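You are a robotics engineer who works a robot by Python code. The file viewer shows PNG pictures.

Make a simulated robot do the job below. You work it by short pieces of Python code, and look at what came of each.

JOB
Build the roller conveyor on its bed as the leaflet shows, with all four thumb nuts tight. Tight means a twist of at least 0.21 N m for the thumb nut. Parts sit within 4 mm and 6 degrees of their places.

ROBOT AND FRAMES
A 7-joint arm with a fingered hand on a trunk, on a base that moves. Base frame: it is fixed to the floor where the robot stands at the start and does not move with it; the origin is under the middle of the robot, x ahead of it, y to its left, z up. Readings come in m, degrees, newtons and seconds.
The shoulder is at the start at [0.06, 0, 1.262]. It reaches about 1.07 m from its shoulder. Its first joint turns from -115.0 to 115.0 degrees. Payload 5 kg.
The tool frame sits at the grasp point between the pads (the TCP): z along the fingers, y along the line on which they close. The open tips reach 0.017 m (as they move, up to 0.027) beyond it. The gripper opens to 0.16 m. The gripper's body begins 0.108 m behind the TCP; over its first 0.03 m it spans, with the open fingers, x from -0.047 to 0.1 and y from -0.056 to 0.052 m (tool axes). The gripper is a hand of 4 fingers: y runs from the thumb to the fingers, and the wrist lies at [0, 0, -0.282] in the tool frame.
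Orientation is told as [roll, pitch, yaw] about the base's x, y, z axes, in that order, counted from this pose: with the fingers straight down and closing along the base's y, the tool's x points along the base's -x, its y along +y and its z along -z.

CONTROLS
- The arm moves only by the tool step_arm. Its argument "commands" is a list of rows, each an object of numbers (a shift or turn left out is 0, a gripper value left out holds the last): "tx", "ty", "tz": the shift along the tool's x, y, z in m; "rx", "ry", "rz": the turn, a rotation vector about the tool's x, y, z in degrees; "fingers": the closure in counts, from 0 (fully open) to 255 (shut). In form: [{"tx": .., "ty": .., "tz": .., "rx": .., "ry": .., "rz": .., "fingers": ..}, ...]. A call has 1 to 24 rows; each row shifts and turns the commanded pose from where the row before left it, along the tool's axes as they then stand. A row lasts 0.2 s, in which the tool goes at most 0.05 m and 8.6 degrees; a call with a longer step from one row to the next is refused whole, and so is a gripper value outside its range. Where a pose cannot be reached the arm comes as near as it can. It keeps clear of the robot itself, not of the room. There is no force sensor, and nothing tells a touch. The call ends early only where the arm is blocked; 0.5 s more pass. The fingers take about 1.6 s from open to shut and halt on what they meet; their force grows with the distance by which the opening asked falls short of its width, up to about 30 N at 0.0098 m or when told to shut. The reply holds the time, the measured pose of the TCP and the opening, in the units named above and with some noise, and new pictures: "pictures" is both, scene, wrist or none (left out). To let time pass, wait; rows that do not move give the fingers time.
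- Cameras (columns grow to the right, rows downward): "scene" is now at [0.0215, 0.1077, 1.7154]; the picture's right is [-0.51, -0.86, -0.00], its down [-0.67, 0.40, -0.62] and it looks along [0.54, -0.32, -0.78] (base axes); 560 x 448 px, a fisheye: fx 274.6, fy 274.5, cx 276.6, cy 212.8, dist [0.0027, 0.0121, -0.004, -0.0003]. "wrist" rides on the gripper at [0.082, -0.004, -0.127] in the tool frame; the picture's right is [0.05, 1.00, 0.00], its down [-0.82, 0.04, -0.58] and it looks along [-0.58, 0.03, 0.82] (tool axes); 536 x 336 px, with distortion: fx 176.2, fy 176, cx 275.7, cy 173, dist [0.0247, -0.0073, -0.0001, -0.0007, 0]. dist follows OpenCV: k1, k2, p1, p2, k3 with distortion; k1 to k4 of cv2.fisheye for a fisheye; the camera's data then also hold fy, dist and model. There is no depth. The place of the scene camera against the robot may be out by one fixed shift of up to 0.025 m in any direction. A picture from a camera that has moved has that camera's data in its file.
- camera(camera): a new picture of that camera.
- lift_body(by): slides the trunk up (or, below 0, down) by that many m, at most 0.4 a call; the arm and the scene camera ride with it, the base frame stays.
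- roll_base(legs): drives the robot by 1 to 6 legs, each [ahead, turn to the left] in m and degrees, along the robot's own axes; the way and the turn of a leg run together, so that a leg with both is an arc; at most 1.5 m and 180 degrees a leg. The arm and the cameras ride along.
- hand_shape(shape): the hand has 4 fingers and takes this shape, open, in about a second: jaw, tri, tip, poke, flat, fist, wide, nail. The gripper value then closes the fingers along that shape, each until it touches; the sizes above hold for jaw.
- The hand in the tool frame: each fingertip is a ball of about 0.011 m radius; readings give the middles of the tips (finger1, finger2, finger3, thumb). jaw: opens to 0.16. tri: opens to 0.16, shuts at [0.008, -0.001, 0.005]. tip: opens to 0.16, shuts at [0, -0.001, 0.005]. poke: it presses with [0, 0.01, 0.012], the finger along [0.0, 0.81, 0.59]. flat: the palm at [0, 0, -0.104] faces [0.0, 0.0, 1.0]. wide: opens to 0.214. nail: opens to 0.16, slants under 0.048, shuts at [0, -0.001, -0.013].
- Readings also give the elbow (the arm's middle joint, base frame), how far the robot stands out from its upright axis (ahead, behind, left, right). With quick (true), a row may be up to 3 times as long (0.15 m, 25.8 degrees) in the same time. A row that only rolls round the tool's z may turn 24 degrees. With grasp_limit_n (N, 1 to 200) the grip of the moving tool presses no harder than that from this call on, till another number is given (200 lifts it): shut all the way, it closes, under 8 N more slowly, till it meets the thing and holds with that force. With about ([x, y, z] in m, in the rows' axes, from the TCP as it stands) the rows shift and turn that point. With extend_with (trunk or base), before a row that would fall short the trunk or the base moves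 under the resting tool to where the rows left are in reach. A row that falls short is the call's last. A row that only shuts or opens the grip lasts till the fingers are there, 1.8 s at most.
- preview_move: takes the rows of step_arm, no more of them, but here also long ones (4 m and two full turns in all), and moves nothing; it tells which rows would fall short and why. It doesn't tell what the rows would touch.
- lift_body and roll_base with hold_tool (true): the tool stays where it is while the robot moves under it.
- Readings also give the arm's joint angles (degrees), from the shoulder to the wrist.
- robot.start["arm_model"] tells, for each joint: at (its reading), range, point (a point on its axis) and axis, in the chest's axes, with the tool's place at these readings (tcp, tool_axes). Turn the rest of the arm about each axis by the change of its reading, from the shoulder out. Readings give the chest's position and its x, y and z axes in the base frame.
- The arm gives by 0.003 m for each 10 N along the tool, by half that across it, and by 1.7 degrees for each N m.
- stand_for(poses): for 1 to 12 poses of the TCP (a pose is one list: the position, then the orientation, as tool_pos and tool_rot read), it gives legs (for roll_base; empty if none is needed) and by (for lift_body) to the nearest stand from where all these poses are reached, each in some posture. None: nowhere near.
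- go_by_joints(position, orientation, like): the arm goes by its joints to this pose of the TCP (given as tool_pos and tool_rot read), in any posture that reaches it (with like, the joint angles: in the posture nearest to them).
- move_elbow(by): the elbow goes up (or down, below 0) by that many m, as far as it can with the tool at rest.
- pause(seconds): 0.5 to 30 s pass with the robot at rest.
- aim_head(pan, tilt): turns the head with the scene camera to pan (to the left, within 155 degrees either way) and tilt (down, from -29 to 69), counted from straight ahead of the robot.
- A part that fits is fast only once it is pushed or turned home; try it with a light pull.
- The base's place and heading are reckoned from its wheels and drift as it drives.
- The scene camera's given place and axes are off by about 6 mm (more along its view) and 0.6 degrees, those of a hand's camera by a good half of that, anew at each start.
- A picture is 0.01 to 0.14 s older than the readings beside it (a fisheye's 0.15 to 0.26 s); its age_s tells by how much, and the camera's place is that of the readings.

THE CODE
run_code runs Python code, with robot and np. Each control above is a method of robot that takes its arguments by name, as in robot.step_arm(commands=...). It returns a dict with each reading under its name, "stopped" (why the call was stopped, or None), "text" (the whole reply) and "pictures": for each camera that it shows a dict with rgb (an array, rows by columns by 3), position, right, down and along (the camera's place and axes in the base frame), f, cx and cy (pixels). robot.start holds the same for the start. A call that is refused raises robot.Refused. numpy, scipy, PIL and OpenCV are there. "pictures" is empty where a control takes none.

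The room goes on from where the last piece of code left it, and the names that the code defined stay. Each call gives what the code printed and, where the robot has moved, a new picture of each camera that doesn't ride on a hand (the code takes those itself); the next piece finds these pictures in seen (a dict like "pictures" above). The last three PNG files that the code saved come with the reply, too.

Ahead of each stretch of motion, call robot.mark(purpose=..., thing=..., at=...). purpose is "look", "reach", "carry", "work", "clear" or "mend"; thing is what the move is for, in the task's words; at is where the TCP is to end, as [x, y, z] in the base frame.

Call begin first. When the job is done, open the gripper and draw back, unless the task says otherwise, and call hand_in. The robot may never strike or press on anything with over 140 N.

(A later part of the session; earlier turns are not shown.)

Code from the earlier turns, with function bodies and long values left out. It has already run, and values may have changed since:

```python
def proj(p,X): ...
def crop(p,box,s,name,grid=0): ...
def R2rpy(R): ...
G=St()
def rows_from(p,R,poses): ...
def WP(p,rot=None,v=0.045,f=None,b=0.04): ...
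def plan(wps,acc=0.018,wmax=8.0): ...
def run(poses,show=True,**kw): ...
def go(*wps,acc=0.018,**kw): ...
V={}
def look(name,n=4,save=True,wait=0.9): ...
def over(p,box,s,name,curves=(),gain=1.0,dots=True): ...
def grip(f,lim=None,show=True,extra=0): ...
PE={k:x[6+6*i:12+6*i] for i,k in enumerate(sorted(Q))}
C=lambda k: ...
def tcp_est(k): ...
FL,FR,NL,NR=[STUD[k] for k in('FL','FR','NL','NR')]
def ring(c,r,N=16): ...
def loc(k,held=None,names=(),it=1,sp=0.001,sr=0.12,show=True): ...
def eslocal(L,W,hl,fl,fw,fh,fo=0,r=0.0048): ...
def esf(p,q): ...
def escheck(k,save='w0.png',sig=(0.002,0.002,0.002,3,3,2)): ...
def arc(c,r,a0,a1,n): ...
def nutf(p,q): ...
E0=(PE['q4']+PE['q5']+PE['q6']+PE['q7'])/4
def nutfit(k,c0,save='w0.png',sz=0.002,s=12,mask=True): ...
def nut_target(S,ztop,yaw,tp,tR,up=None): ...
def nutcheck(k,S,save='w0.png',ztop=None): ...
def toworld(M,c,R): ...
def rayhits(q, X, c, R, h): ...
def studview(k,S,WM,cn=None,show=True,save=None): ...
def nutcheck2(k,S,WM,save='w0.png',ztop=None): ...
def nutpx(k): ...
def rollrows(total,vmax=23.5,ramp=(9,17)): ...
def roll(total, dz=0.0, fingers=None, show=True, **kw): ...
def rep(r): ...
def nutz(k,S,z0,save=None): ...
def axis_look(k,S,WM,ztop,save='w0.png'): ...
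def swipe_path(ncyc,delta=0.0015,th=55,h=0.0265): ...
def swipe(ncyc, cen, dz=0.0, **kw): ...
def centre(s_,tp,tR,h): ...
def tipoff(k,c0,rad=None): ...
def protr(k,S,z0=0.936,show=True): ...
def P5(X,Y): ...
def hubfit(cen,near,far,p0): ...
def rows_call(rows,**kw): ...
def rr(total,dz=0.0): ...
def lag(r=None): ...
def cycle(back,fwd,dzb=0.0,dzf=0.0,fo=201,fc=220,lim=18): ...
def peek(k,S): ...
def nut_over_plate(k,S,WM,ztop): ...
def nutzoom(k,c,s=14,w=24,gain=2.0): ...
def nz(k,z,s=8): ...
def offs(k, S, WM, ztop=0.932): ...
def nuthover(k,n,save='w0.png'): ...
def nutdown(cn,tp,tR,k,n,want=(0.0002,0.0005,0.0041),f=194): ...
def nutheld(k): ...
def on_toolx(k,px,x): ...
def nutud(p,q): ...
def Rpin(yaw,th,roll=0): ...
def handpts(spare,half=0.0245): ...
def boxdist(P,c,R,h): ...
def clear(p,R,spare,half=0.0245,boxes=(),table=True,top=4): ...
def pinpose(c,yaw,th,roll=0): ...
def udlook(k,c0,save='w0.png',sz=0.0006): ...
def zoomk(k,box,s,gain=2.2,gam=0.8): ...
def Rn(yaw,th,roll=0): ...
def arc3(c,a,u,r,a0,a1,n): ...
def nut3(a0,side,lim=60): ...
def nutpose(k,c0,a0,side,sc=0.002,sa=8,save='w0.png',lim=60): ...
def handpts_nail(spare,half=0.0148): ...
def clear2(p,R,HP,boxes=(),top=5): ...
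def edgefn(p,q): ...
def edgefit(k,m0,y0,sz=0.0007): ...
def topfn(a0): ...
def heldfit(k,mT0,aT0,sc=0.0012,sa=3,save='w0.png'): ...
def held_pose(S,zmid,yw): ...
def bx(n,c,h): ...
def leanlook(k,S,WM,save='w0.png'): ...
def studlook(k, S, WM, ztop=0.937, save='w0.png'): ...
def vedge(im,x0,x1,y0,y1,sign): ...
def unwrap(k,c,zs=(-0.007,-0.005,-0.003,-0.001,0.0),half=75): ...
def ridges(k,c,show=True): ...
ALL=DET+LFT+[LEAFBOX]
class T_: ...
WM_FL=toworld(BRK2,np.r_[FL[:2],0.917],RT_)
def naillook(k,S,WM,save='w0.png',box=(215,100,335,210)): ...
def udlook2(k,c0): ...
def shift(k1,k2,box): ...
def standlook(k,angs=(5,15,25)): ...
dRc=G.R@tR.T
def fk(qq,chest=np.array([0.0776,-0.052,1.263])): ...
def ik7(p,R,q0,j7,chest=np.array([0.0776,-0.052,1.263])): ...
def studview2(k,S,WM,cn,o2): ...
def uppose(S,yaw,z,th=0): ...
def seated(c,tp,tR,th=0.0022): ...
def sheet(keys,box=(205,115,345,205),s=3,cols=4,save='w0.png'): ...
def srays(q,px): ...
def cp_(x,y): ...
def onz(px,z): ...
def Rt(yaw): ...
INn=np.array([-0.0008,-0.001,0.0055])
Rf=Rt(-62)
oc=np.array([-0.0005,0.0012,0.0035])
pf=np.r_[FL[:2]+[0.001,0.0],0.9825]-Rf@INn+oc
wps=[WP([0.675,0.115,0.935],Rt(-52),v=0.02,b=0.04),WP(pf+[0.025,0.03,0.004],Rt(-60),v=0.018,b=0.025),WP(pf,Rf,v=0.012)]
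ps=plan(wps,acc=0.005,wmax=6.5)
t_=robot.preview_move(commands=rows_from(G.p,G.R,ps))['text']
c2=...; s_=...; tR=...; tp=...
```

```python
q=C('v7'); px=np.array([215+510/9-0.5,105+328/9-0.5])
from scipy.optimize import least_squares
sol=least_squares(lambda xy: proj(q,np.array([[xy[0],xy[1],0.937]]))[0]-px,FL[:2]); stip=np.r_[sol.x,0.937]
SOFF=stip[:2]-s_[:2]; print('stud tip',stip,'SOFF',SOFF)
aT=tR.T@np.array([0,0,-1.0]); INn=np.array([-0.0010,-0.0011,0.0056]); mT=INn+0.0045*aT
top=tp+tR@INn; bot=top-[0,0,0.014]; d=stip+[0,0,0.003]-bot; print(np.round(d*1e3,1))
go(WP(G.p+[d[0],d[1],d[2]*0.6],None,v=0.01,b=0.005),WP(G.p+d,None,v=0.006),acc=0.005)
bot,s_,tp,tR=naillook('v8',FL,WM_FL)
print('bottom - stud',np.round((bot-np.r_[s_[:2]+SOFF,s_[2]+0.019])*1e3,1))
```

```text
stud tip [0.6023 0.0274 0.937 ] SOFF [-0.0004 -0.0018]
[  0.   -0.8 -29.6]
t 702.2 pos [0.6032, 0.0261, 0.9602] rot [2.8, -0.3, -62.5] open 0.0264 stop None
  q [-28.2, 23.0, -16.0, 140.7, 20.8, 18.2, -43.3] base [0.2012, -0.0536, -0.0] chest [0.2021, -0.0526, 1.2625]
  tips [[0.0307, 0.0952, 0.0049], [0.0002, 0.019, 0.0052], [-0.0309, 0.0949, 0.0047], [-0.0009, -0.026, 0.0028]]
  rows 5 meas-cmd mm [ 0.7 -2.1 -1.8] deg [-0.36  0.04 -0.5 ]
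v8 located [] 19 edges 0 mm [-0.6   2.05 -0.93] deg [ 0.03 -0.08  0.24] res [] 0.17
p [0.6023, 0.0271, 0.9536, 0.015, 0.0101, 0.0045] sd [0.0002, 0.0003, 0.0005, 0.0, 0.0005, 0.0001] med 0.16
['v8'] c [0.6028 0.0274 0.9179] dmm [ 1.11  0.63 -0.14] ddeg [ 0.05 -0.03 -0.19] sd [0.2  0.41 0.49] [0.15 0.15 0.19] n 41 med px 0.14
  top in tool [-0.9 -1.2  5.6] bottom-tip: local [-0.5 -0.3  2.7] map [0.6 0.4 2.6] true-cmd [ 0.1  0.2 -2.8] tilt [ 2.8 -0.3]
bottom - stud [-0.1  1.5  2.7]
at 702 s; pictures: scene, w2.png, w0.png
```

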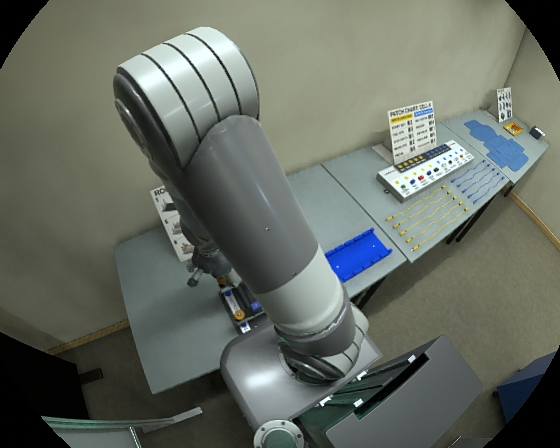

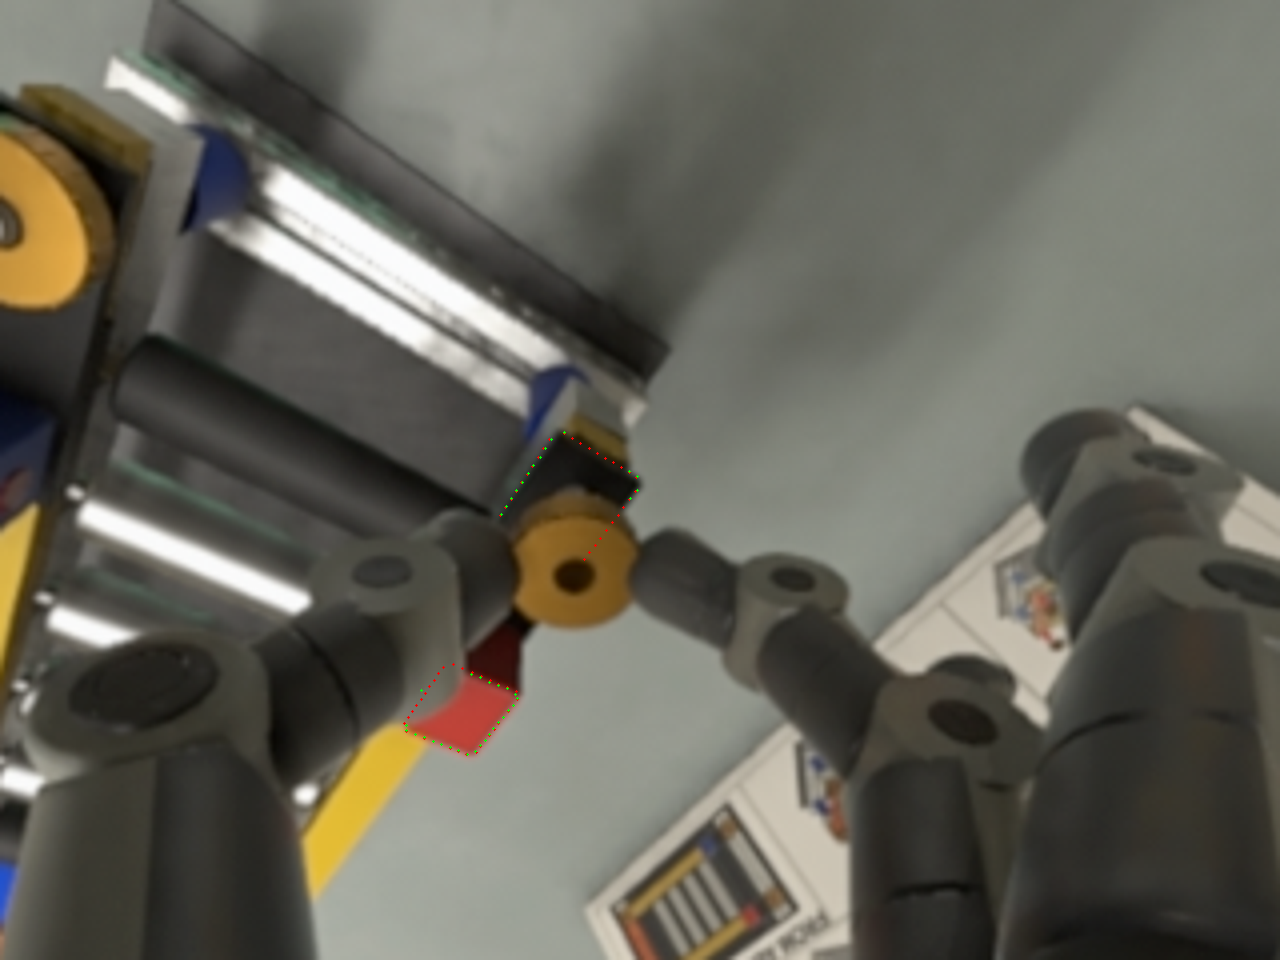

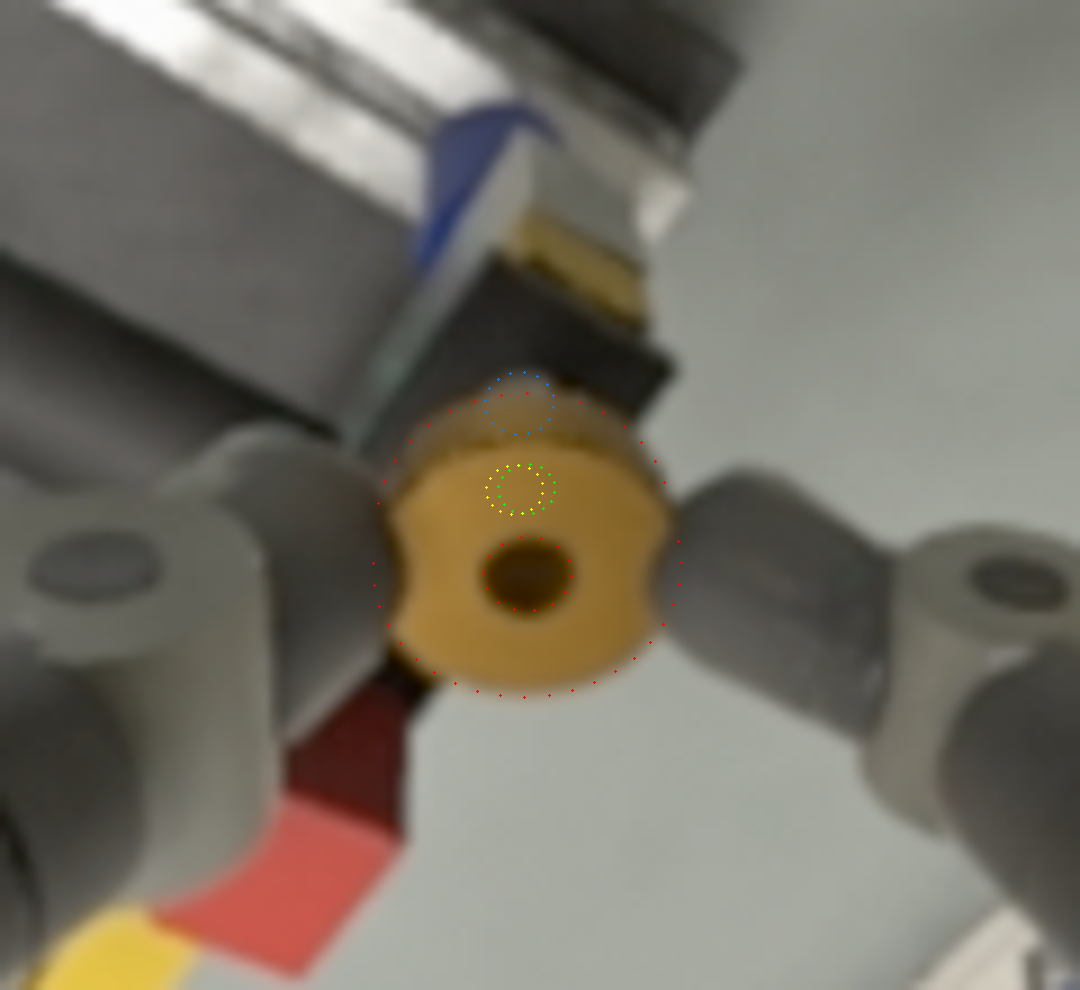

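```python
SOFF=np.array([-0.0005,0.0])
go(WP(G.p+[0,0.0002,-0.006],None,v=0.0025),acc=0.004)
bot,s_,tp,tR=naillook('v9',FL,WM_FL)
```

```text
t 703.1 pos [0.6035, 0.026, 0.9551] rot [2.8, -0.2, -62.4] open 0.0264 stop None
  q [-27.1, 23.8, -14.9, 140.7, 21.8, 17.2, -43.8] base [0.2012, -0.0536, -0.1] chest [0.2022, -0.0526, 1.2625]
  tips [[0.0307, 0.0952, 0.0049], [0.0002, 0.019, 0.0052], [-0.0309, 0.0949, 0.0047], [-0.0009, -0.026, 0.0028]]
  rows 3 meas-cmd mm [ 1.  -2.4 -0.9] deg [-0.27  0.08 -0.4 ]
v9 located [] 19 edges 0 mm [-1.06  1.01 -1.37] deg [ 0.01 -0.02  0.12] res [] 0.16
p [0.6024, 0.0272, 0.9478, 0.015, 0.0103, 0.0046] sd [0.0002, 0.0003, 0.0005, 0.0, 0.0005, 0.0001] med 0.18
['v9'] c [0.6026 0.0279 0.9174] dmm [ 0.91  1.1  -0.6 ] ddeg [ 0.08 -0.04 -0.27] sd [0.2  0.37 0.46] [0.15 0.15 0.18] n 43 med px 0.16
  top in tool [-1.2 -1.1  5.3] bottom-tip: local [-0.3 -0.7 -2.6] map [ 0.6  0.4 -3.2] true-cmd [ 0.1  0.2 -2.8] tilt [ 2.9 -0.4]
at 703 s; pictures: scene, w2.png, w0.png
```

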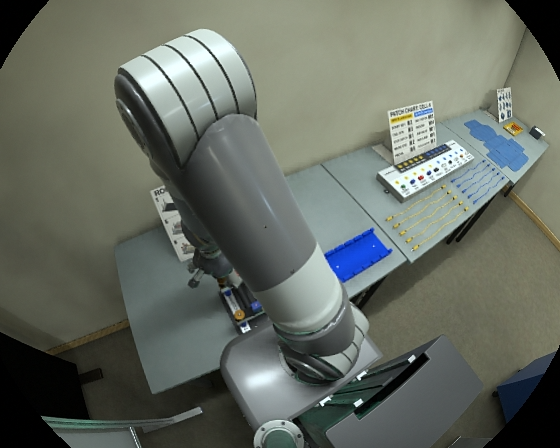

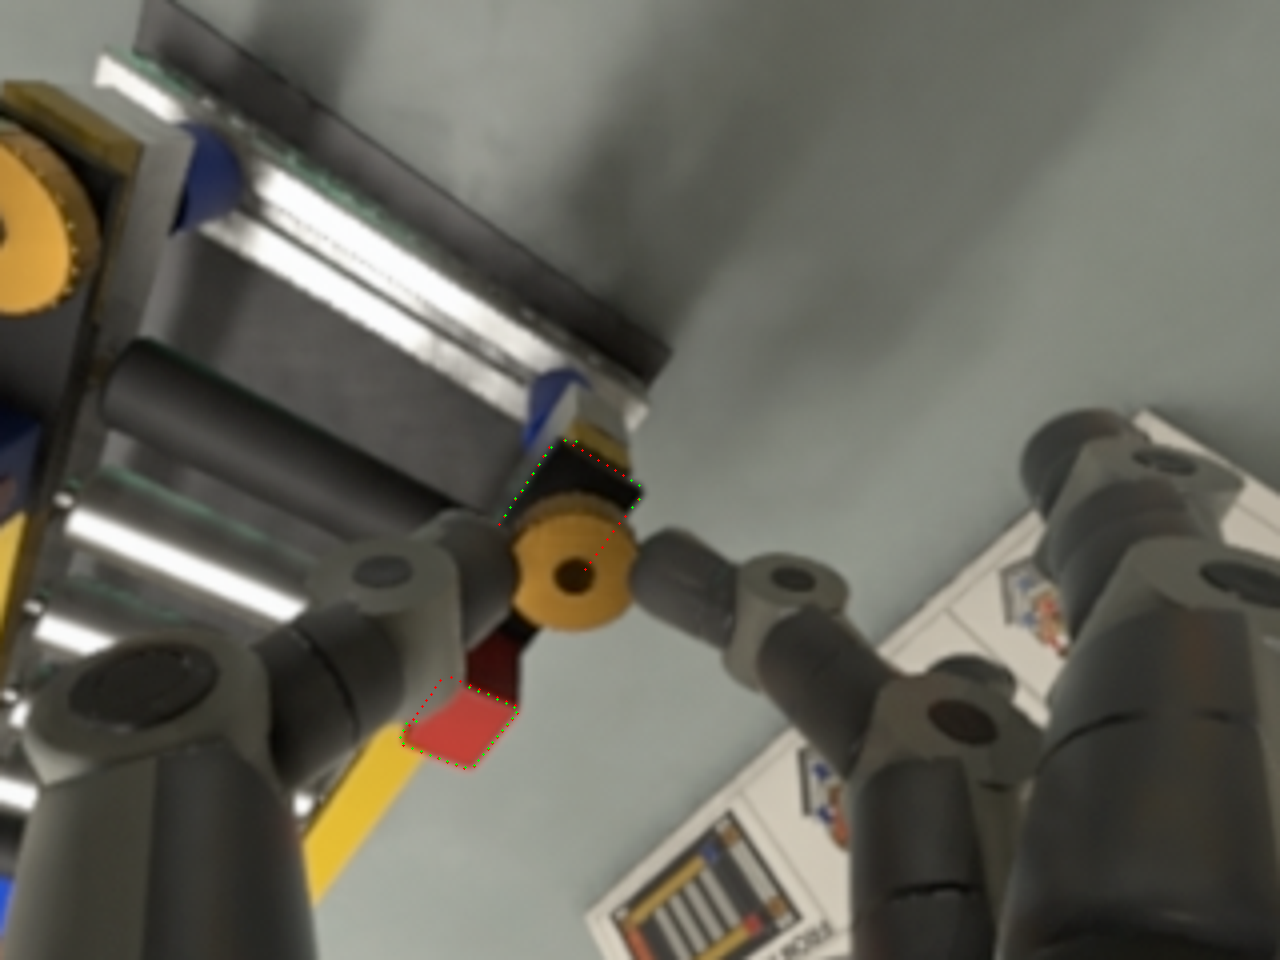

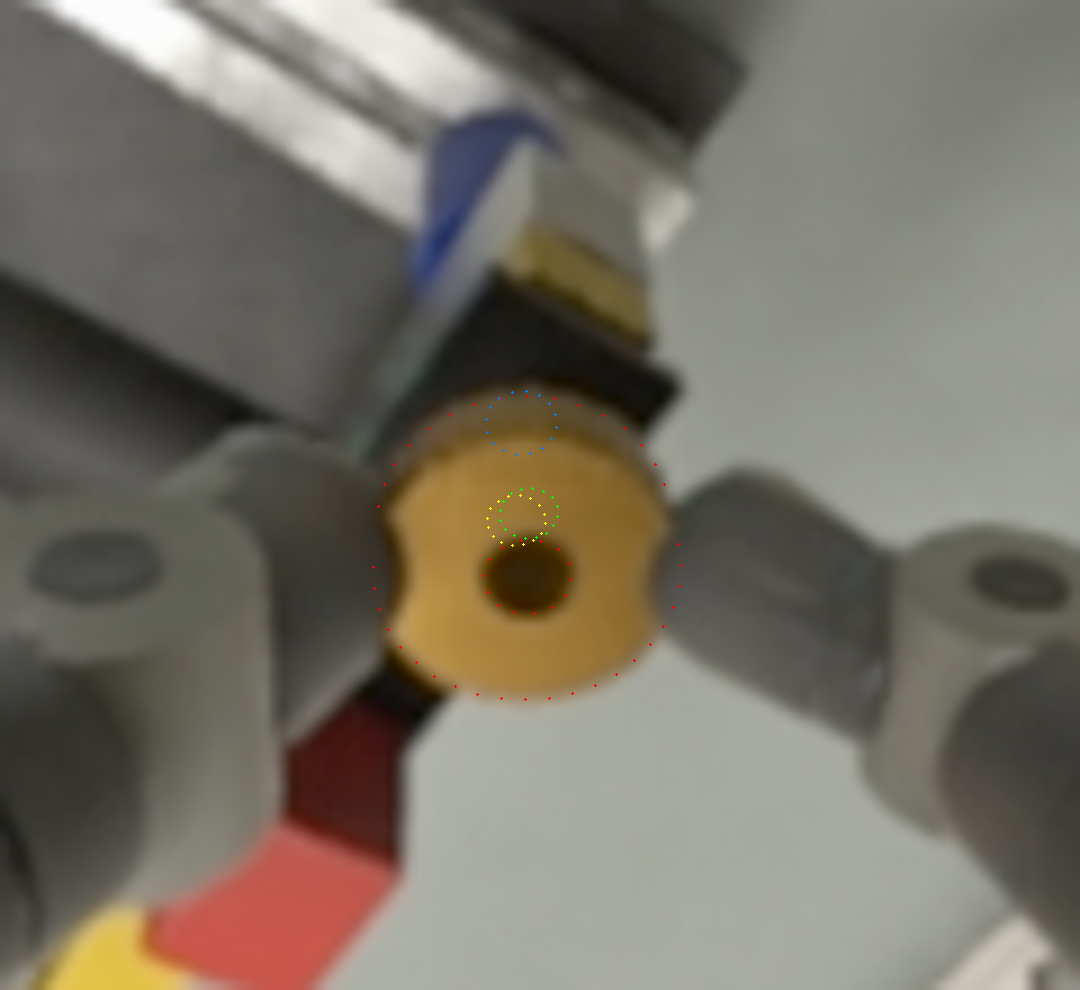

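```python
go(WP(G.p+[0,0.0002,-0.007],None,v=0.003),acc=0.004)
bot,s_,tp,tR=naillook('v10',FL,WM_FL)
```

```text
t 704.2 pos [0.6029, 0.0267, 0.9489] rot [2.9, -0.2, -62.4] open 0.0264 stop None
  q [-26.0, 24.9, -13.6, 140.6, 23.0, 15.8, -44.2] base [0.2013, -0.0536, -0.1] chest [0.2021, -0.0528, 1.2625]
  tips [[0.0307, 0.0952, 0.0049], [0.0002, 0.019, 0.0052], [-0.0309, 0.0949, 0.0047], [-0.0009, -0.026, 0.0028]]
  rows 3 meas-cmd mm [ 0.4 -1.9 -0.1] deg [-0.22 -0.   -0.4 ]
v10 located [] 18 edges 0 mm [-0.93  0.91 -0.36] deg [-0.11 -0.09  0.15] res [] 0.16
p [0.6019, 0.0269, 0.9415, 0.015, 0.0101, 0.0045] sd [0.0003, 0.0003, 0.0005, 0.0, 0.0006, 0.0002] med 0.26
['v10'] c [0.6024 0.0277 0.9176] dmm [ 0.69  0.95 -0.39] ddeg [ 0.07 -0.04 -0.25] sd [0.21 0.44 0.48] [0.15 0.15 0.19] n 43 med px 0.15
  top in tool [-1.6 -1.1  5.3] bottom-tip: local [-0.5 -0.8 -9.1] map [ 0.2  0.1 -9.5] true-cmd [-0.6  0.2 -2.2] tilt [ 3.  -0.4]
at 704 s; pictures: scene, w2.png, w0.png
```

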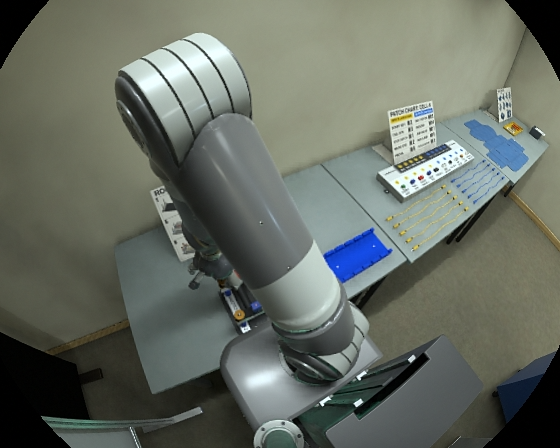

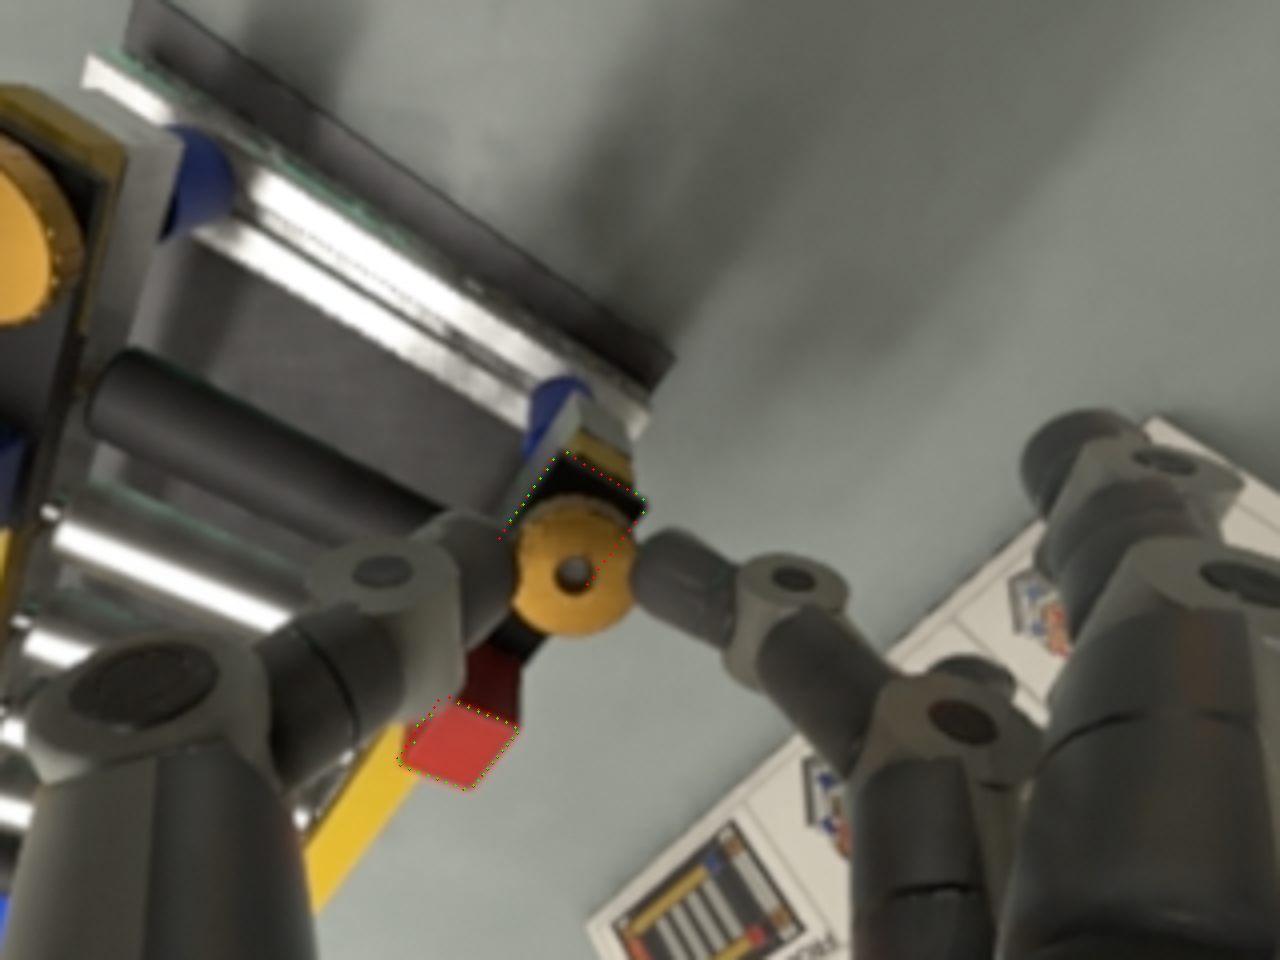

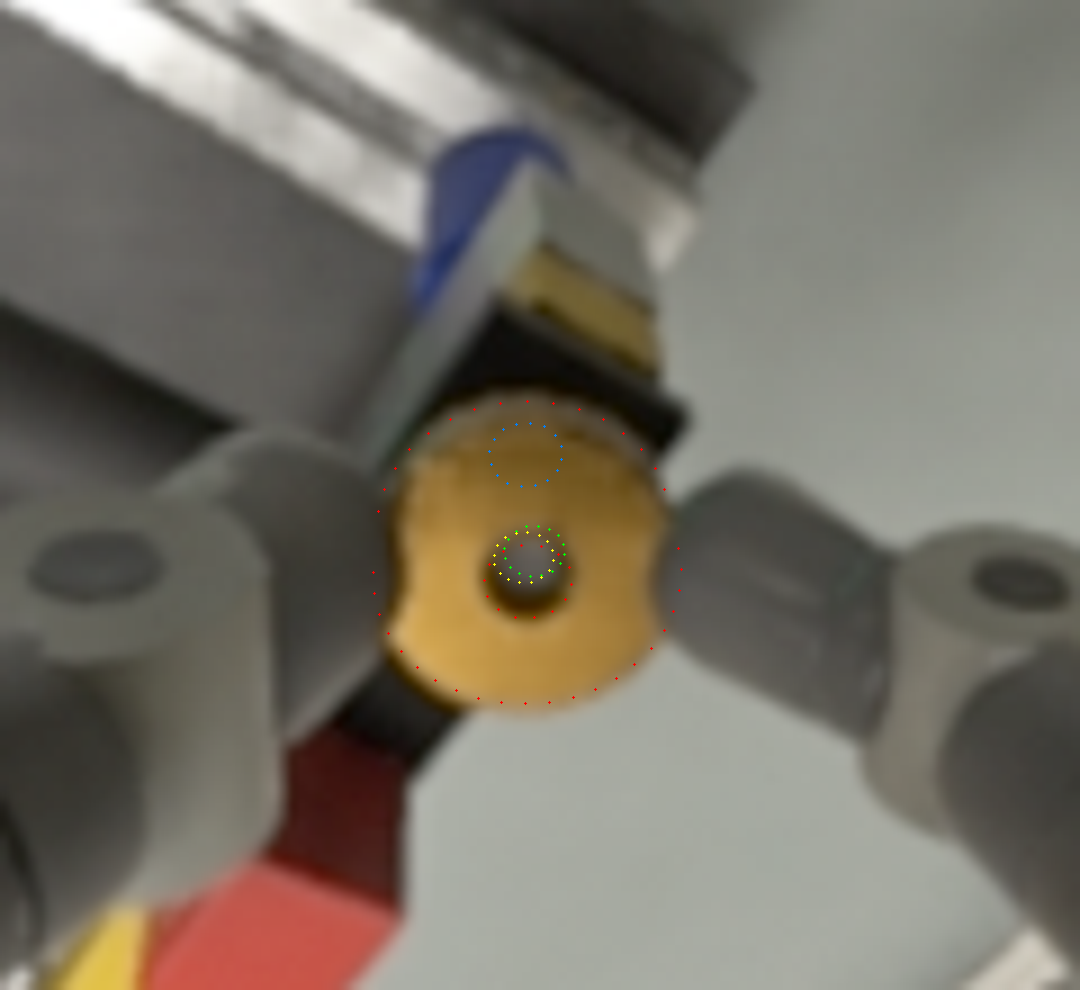

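```python
go(WP(G.p+G.R@np.array([-0.0008,0,0])+[0,0,-0.0035],None,v=0.003),acc=0.004)
grip(197,18)
robot.mark(purpose='work',thing='thumb nut',at=[0.602,0.027,0.94])
cF=np.array([0.6022,0.0270,0.9335])
for y in (-36,-40,-44,-136,-140,-144,-148):
    p,R=uppose(cF,y,0.939); print(y,[x for x in clear2(p,R,handpts(0,0.027),[b for b in ALL if b[0]!='studFL'],top=4)])
p2,R2=uppose(cF,-40,0.9408); oc=np.array([0,-0.0002,0.0027])
go(WP(p2+oc,dRc@R2,v=0.01))
c,s_,tp,tR=studlook('v11',FL,WM_FL,ztop=0.937)
print(c,s_,tp,tp-G.p); print([l for l in G.last['text'].split('\n') if 'allow' in l or 'elbow' in l])
```

```text
t 704.9 pos [0.6035, 0.025, 0.9449] rot [2.8, -0.1, -62.4] open 0.0264 stop None
  q [-25.2, 25.5, -12.9, 140.5, 23.5, 15.3, -44.5] base [0.2012, -0.0536, -0.0] chest [0.2022, -0.0528, 1.2625]
  tips [[0.0307, 0.0952, 0.0049], [0.0002, 0.019, 0.0052], [-0.0309, 0.0949, 0.0047], [-0.0009, -0.026, 0.0028]]
  rows 2 meas-cmd mm [ 0.6 -2.9 -0.6] deg [-0.18  0.13 -0.4 ]
t 706.4 pos [0.6034, 0.0254, 0.9448] rot [2.9, -0.1, -62.5] open 0.0342 stop None
  q [-25.1, 25.5, -12.8, 140.5, 23.6, 15.2, -44.6] base [0.2012, -0.0536, -0.0] chest [0.202, -0.0527, 1.2625]
  tips [[0.0299, 0.1221, -0.0133], [0.0001, 0.0273, 0.0075], [-0.0299, 0.123, -0.0135], [0.0004, -0.0304, 0.004]]
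-36 [('blockF-th', 0.1), ('plF-ftip', 6.7), ('plF-thtip', 7.7), ('blockF-thtip', 7.7)]
-40 [('blockF-th', 1.9), ('plF-ftip', 6.5), ('plF-thtip', 8.0), ('blockF-thtip', 9.3)]
-44 [('blockF-th', 4.0), ('plF-ftip', 6.4), ('plF-thtip', 8.4), ('barF-ftip', 10.6)]
-136 [('plF-ftip', 5.9), ('blockF-f', 8.8), ('plF-thtip', 10.1), ('barF-ftip', 11.0)]
-140 [('plF-ftip', 5.6), ('blockF-f', 6.0), ('plF-thtip', 10.1), ('barF-ftip', 10.5)]
-144 [('blockF-f', 3.1), ('plF-ftip', 5.3), ('barF-ftip', 10.1), ('plF-thtip', 10.2)]
-148 [('blockF-f', 0.4), ('plF-ftip', 5.1), ('barF-ftip', 9.7), ('plF-thtip', 10.5)]
t 709.5 pos [0.6013, 0.0234, 0.9418] rot [0.0, 0.1, -40.6] open 0.0352 stop None
  q [-22.8, 26.6, -10.4, 138.4, 12.2, 18.8, -57.1] base [0.2012, -0.0536, -0.0] chest [0.202, -0.0523, 1.2625]
  tips [[0.0298, 0.1253, -0.0151], [0.0001, 0.0273, 0.0075], [-0.0299, 0.1236, -0.0147], [-0.0005, -0.0307, 0.0042]]
  rows 13 meas-cmd mm [-0.8 -2.8 -1.7] deg [-0.19  0.07 -0.52]
   v11 nut over plate 21.1 side -0.4 axis in tool [0.7 1. ] tcp over plate 22.9 cam yaw-cmd -0.44 tilt [0. 0.]
[0.6015 0.0272 0.9389] [0.6017 0.0269 0.9178] [0.6014 0.026  0.9407] [-0.0007 -0.0002 -0.0028]
['elbow: [0.4584, 0.0203, 1.5908]', "joints allow a turn about the tool's z of: [300.0, -180.0]"]
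at 709 s; pictures: scene, w0.png
```

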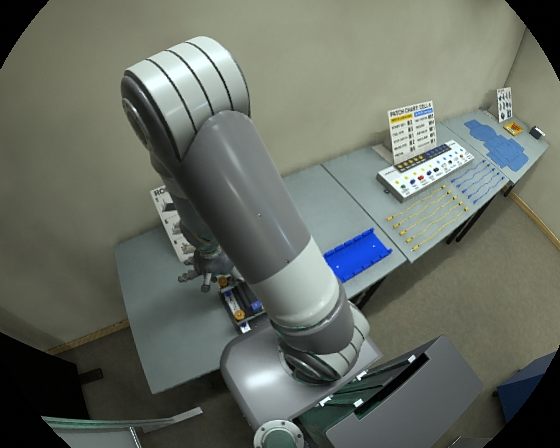

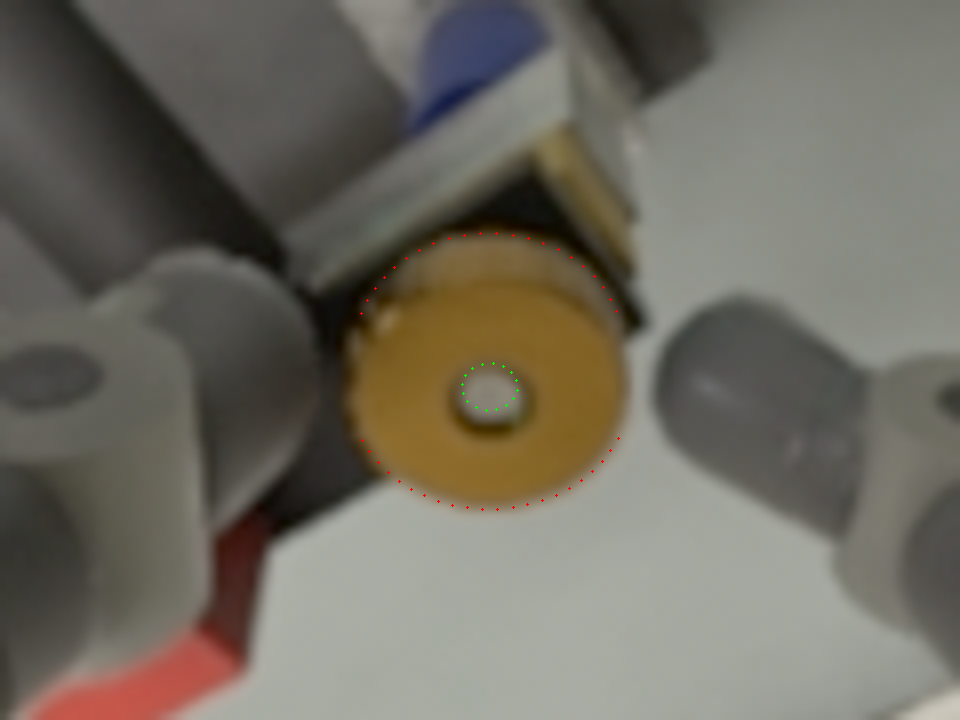

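```python
r=rows_call([{'tx':0.0003,'ty':0.0004,'fingers':203},{'fingers':220}]+rr(101,0.002),grasp_limit_n=18); rep(r); turnsFL=101
SOFF=np.array([-0.0002,0.0])
c,s_,tp,tR=studlook('v12',FL,WM_FL,ztop=0.9375,save='w1.png'); zt=c[2]-s_[2]+0.918
for i in range(3):
    cycle(98,98,0.0,0.0001); turnsFL+=98
    c,s_,tp,tR=studlook('v13',FL,WM_FL,ztop=zt); zt=c[2]-s_[2]+0.918
print(turnsFL)
```

```text
t 712.2 pos [0.603, 0.0232, 0.9413] rot [0.2, 0.0, -142.1] err [ 0.9 -3.5 -0.2] [-0.41 -0.13 -1.03] open 0.0255 q [-46.1, 31.6, -34.9, 138.4, 44.2, 26.1, 11.9] f2 [0.0009, 0.0219, 0.0059] th [-0.0004, -0.0253, 0.0048]
   v12 nut over plate 20.8 side 0.4 axis in tool [-0.2  0.9] tcp over plate 22.7 cam yaw-cmd -0.8 tilt [0.2 0.1]
t 716.9 pos [0.6029, 0.0229, 0.9401] rot [0.1, 0.0, -142.0] err [ 0.8 -3.8 -1.3] [-0.33 -0.07 -0.92] open 0.0245 q [-46.6, 32.1, -35.6, 138.3, 45.4, 26.6, 10.4] f2 [0.0009, 0.0219, 0.0059] th [-0.0004, -0.0253, 0.0048]
   v13 nut over plate 20.5 side 0.3 axis in tool [-0.2  0.8] tcp over plate 21.5 cam yaw-cmd -0.71 tilt [0.1 0.1]
t 721.5 pos [0.6032, 0.0233, 0.9405] rot [-0.1, 0.2, -141.8] err [ 1.1 -3.4 -0.8] [-0.05 -0.1  -0.72] open 0.0273 q [-45.5, 31.8, -34.6, 138.3, 44.7, 26.2, 11.2] f2 [0.0004, 0.0221, 0.0051] th [0.0001, -0.0248, 0.0036]
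   v13 nut over plate 20.2 side 0.4 axis in tool [-0.7  0.9] tcp over plate 22.0 cam yaw-cmd -0.64 tilt [-0.1  0.2]
t 726.0 pos [0.6032, 0.0233, 0.9402] rot [0.0, -0.2, -141.9] err [ 1.1 -3.4 -1. ] [-0.38  0.15 -0.82] open 0.0263 q [-47.0, 32.1, -36.0, 138.3, 44.9, 26.9, 10.8] f2 [0.0003, 0.0219, 0.0063] th [0.0001, -0.0248, 0.0036]
   v13 nut over plate 19.9 side 0.3 axis in tool [-0.6  0.9] tcp over plate 21.6 cam yaw-cmd -0.67 tilt [0.1 0. ]
395
at 726 s; pictures: scene, w1.png, w0.png
```

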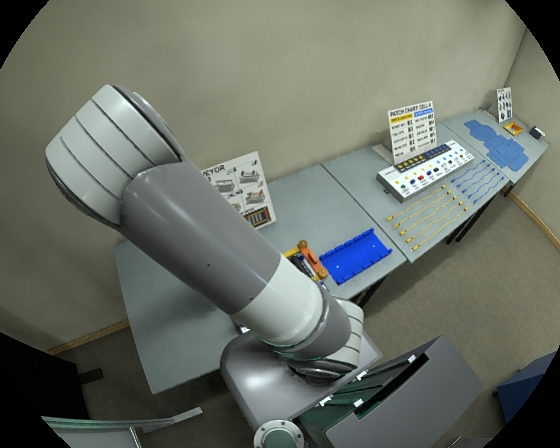

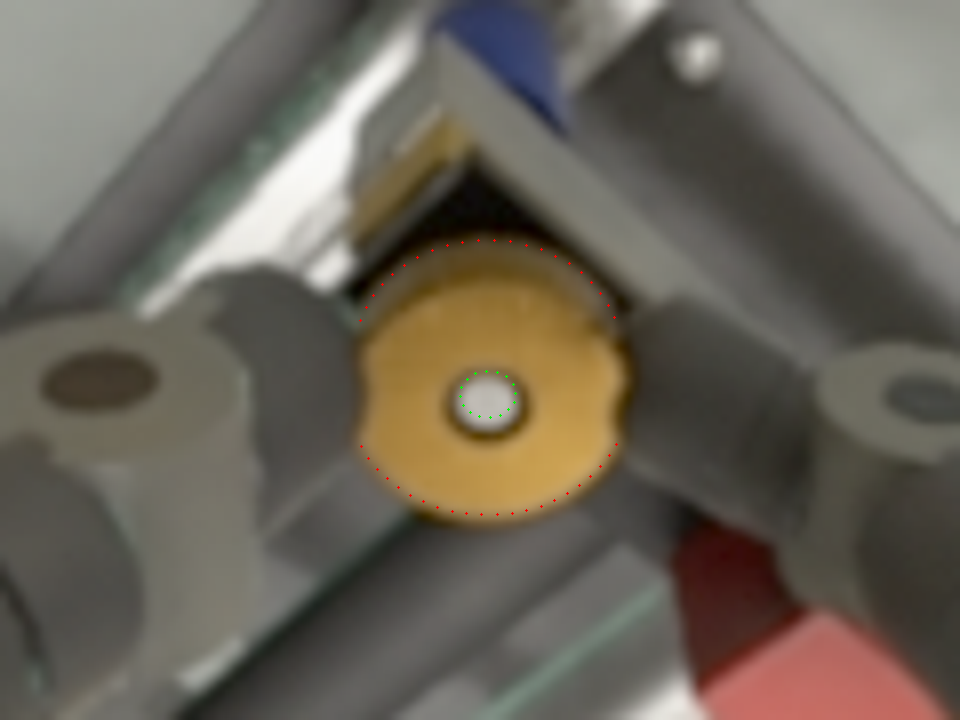

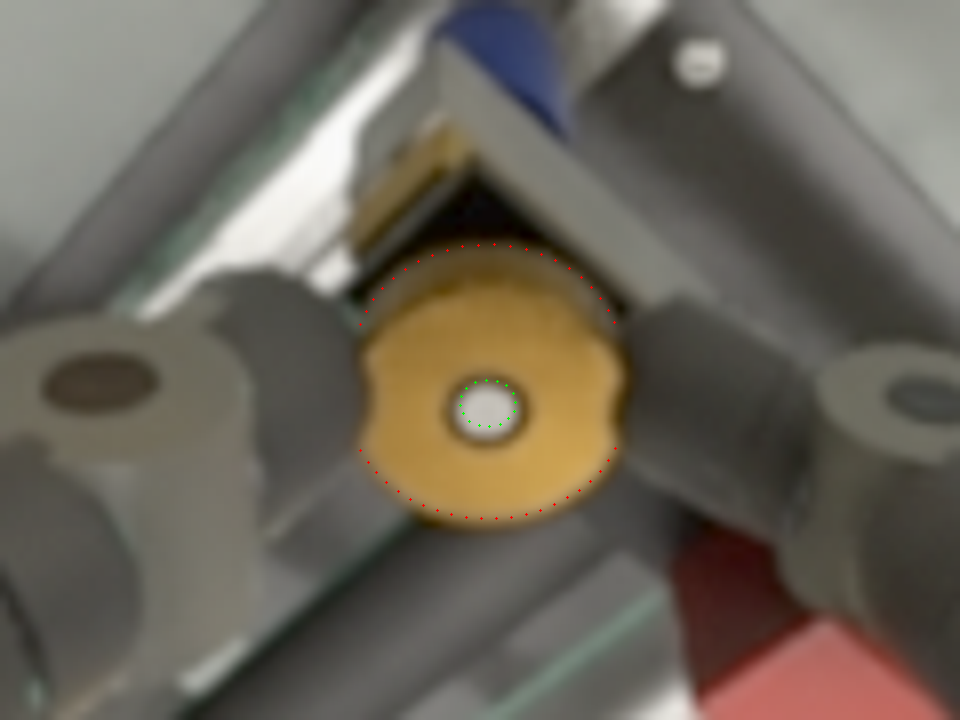

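```python
for i in range(6):
    cycle(98,98,0.0,0.0002); turnsFL+=98
    c,s_,tp,tR=studlook('v14',FL,WM_FL,ztop=zt); zt=c[2]-s_[2]+0.918
    if seated(c,tp,tR,0.0025): print('dragged'); break
print(turnsFL)
```

```text
t 730.6 pos [0.6028, 0.0245, 0.9399] rot [0.0, -0.2, -141.8] err [ 0.7 -2.2 -1.1] [-0.38  0.15 -0.72] open 0.0253 q [-47.0, 32.1, -35.9, 138.1, 44.2, 27.1, 11.3] f2 [-0.0004, 0.0225, 0.0065] th [-0.0008, -0.0248, 0.0048]
   v14 nut over plate 19.6 side 0.3 axis in tool [-0.7  1.2] tcp over plate 22.0 cam yaw-cmd -0.57 tilt [ 0.1 -0.2]
t 735.3 pos [0.6022, 0.0242, 0.94] rot [0.2, -0.3, -141.7] err [ 0.1 -2.5 -0.8] [-0.6   0.1  -0.62] open 0.0249 q [-47.0, 32.2, -36.0, 138.2, 44.7, 26.9, 10.9] f2 [0.0004, 0.0215, 0.0067] th [0.0002, -0.0258, 0.0043]
   v14 nut over plate 19.1 side 0.2 axis in tool [-0.2  0.6] tcp over plate 22.0 cam yaw-cmd -0.53 tilt [ 0.2 -0.1]
t 739.9 pos [0.6023, 0.0244, 0.9396] rot [0.1, -0.1, -141.9] err [ 0.2 -2.3 -1. ] [-0.39  0.01 -0.82] open 0.0252 q [-46.4, 32.0, -35.5, 138.3, 44.9, 26.6, 10.9] f2 [0.0004, 0.0215, 0.0067] th [0.0006, -0.0244, 0.0046]
   v14 nut over plate 18.9 side 0.4 axis in tool [-0.2  0.6] tcp over plate 21.5 cam yaw-cmd -0.58 tilt [0.2 0. ]
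t 744.6 pos [0.6028, 0.0246, 0.9388] rot [0.1, -0.1, -141.6] err [ 0.7 -2.1 -1.6] [-0.39  0.01 -0.52] open 0.0257 q [-47.3, 32.3, -36.3, 138.3, 45.8, 27.0, 9.8] f2 [0.0004, 0.0215, 0.0067] th [0.0006, -0.0244, 0.0046]
   v14 nut over plate 18.6 side 0.4 axis in tool [-0.4  1. ] tcp over plate 21.1 cam yaw-cmd -0.48 tilt [0.1 0. ]
t 749.1 pos [0.603, 0.0248, 0.9393] rot [0.2, -0.2, -141.5] err [ 0.9 -1.9 -0.9] [-0.54  0.03 -0.42] open 0.0255 q [-47.3, 32.2, -36.2, 138.2, 44.8, 27.0, 10.6] f2 [0.0004, 0.0215, 0.0067] th [0.0006, -0.0244, 0.0046]
   v14 nut over plate 18.1 side 0.4 axis in tool [-1.   1.1] tcp over plate 21.9 cam yaw-cmd -0.18 tilt [ 0.3 -0.1]
t 753.7 pos [0.603, 0.0248, 0.9392] rot [0.2, 0.0, -141.4] err [ 0.9 -1.9 -0.8] [-0.41 -0.13 -0.33] open 0.0263 q [-47.0, 32.1, -35.9, 138.3, 45.3, 26.6, 10.3] f2 [0.0004, 0.0215, 0.0067] th [0.0006, -0.0244, 0.0046]
   v14 nut over plate 17.8 side 0.3 axis in tool [-1.2  1. ] tcp over plate 22.1 cam yaw-cmd 0.04 tilt [0.1 0. ]
983
at 754 s; pictures: scene, w0.png
```

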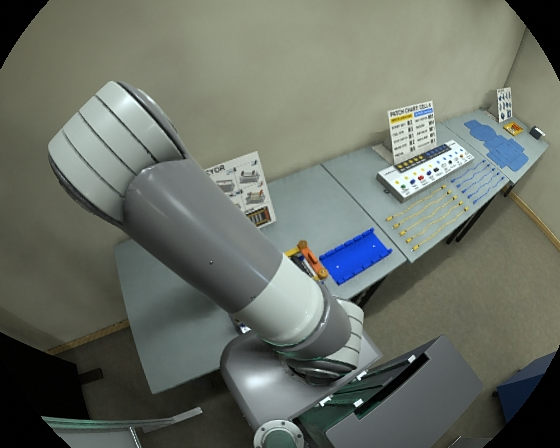

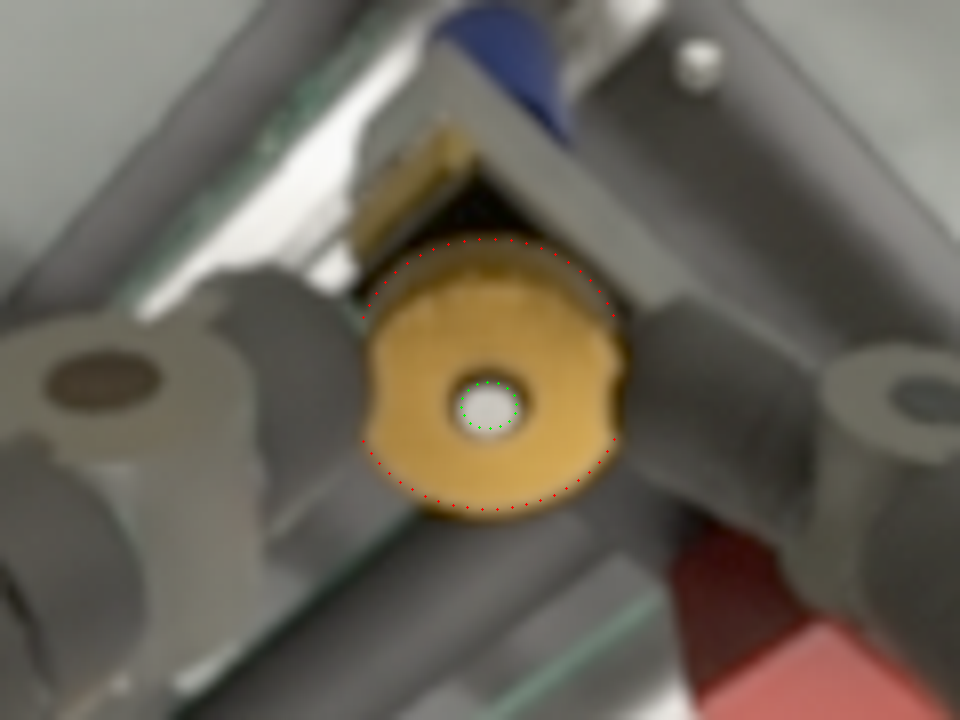

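```python
cycle(93,83,0.0,0.0); turnsFL+=83
c,s_,tp,tR=studlook('v15',FL,WM_FL,ztop=zt); zt=c[2]-s_[2]+0.918
for i in range(4):
    cycle(83,83,0.0,0.0003); turnsFL+=83
    c,s_,tp,tR=studlook('v15',FL,WM_FL,ztop=zt); zt=c[2]-s_[2]+0.918
    if seated(c,tp,tR,0.0025): print('dragged'); break
print(turnsFL)
```

```text
t 758.4 pos [0.6029, 0.0242, 0.9392] rot [0.1, 0.1, -131.7] err [ 0.8 -2.5 -0.8] [-0.25 -0.15 -0.63] open 0.0262 q [-44.7, 31.4, -33.6, 138.4, 43.7, 25.5, 2.2] f2 [0.0004, 0.0215, 0.0067] th [-0.0003, -0.0251, 0.0026]
   v15 nut over plate 17.6 side 0.2 axis in tool [-1.1  0.4] tcp over plate 22.4 cam yaw-cmd -0.53 tilt [0.1 0.1]
t 763.0 pos [0.6027, 0.0241, 0.939] rot [0.3, -0.1, -131.7] err [ 0.6 -2.6 -0.7] [-0.53 -0.16 -0.62] open 0.0261 q [-44.7, 31.4, -33.4, 138.4, 43.1, 25.2, 3.0] f2 [0.0004, 0.0215, 0.0067] th [-0.0003, -0.0251, 0.0026]
   v15 nut over plate 17.1 side 0.2 axis in tool [-0.9  0.5] tcp over plate 22.1 cam yaw-cmd -0.44 tilt [ 0.3 -0.1]
t 767.7 pos [0.6026, 0.0243, 0.9384] rot [0.0, -0.2, -131.9] err [ 0.5 -2.4 -1. ] [-0.4   0.13 -0.82] open 0.026 q [-45.4, 31.8, -34.2, 138.2, 43.7, 26.0, 2.3] f2 [0.0004, 0.0215, 0.0067] th [-0.0003, -0.0251, 0.0026]
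   v15 nut over plate 16.8 side 0.2 axis in tool [-0.9  0.6] tcp over plate 21.5 cam yaw-cmd -0.71 tilt [ 0.1 -0.3]
t 772.4 pos [0.6029, 0.0241, 0.9383] rot [0.1, -0.1, -131.6] err [ 0.8 -2.6 -0.8] [-0.4  -0.01 -0.52] open 0.0267 q [-45.0, 31.8, -33.9, 138.2, 43.9, 25.7, 2.1] f2 [0.0004, 0.0215, 0.0067] th [-0.0003, -0.0251, 0.0026]
   v15 nut over plate 16.5 side 0.0 axis in tool [-1.1  0.3] tcp over plate 21.4 cam yaw-cmd -0.55 tilt [ 0.2 -0.1]
t 777.1 pos [0.6014, 0.0253, 0.9381] rot [0.0, 0.0, -131.6] err [-0.7 -1.4 -0.7] [-0.25 -0.01 -0.52] open 0.0246 q [-45.2, 31.7, -34.2, 138.3, 44.3, 26.0, 1.4] f2 [0.0004, 0.0215, 0.0067] th [0.0002, -0.0247, 0.0045]
   v15 nut over plate 16.2 side 0.1 axis in tool [-1.   0.6] tcp over plate 21.2 cam yaw-cmd -0.45 tilt [0. 0.]
1398
at 777 s; pictures: scene, w0.png
```

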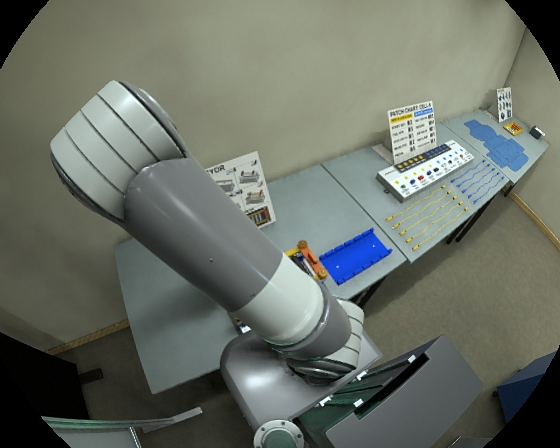

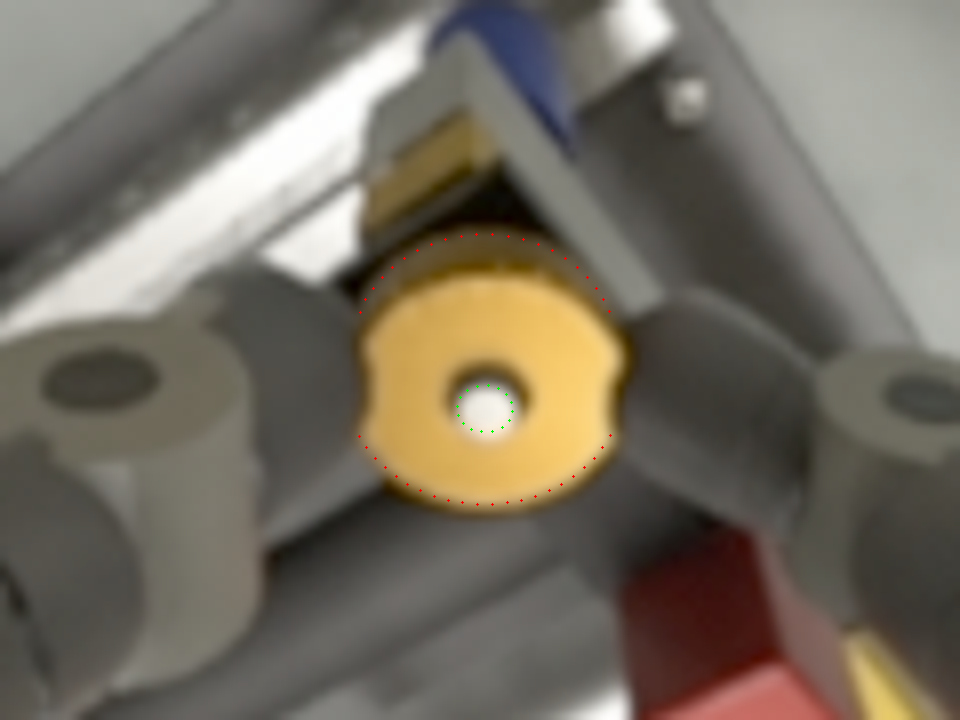

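```python
FW=[{'rz':x} for x in (6,12,16.5,16.5,12,6)]
r=rows_call([{'fingers':200}]+rr(-75,0.003)+[{'fingers':220}]+FW,grasp_limit_n=22); rep(r); turnsFL+=69
c,s_,tp,tR=studlook('v16',FL,WM_FL,ztop=zt); zt=c[2]-s_[2]+0.918
for i in range(3):
    if seated(c,tp,tR,0.0025): print('dragged'); break
    r=rows_call([{'fingers':200}]+rr(-69,0.0004)+[{'fingers':220}]+FW); rep(r); turnsFL+=69
    c,s_,tp,tR=studlook('v16',FL,WM_FL,ztop=zt); zt=c[2]-s_[2]+0.918
print(turnsFL)
```

```text
t 781.5 pos [0.6039, 0.0244, 0.9342] rot [0.1, -0.1, -125.5] err [ 1.8 -2.4 -1.6] [-0.39 -0.03 -0.42] open 0.0259 q [-42.5, 31.6, -31.1, 138.2, 42.7, 24.2, -2.4] f2 [0.0004, 0.0215, 0.0067] th [0.0002, -0.0247, 0.0045]
   v16 nut over plate 17.0 side -0.5 axis in tool [0.3 0.6] tcp over plate 16.7 cam yaw-cmd -0.36 tilt [ 0.2 -0.1]
t 786.0 pos [0.6041, 0.0247, 0.9341] rot [0.1, 0.0, -125.4] err [ 2.  -2.1 -1.3] [-0.31 -0.09 -0.33] open 0.026 q [-42.7, 31.5, -31.3, 138.3, 43.1, 24.2, -2.9] f2 [0.0004, 0.0215, 0.0067] th [-0.0002, -0.0262, 0.0031]
   v16 nut over plate 16.1 side -0.2 axis in tool [-1.3  0.6] tcp over plate 17.4 cam yaw-cmd -0.31 tilt [0.2 0.1]
t 790.9 pos [0.6043, 0.0262, 0.9344] rot [0.3, 0.0, -125.7] err [ 2.2 -0.6 -0.6] [-0.43 -0.25 -0.63] open 0.026 q [-43.6, 31.8, -32.0, 138.3, 44.2, 24.3, -3.5] f2 [0.0004, 0.0215, 0.0067] th [-0.0005, -0.0236, 0.0037]
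   v16 nut over plate 15.8 side -0.3 axis in tool [-2.8  1. ] tcp over plate 17.5 cam yaw-cmd -0.51 tilt [ 0.4 -0. ]
dragged
1605
at 791 s; pictures: scene, w0.png
```

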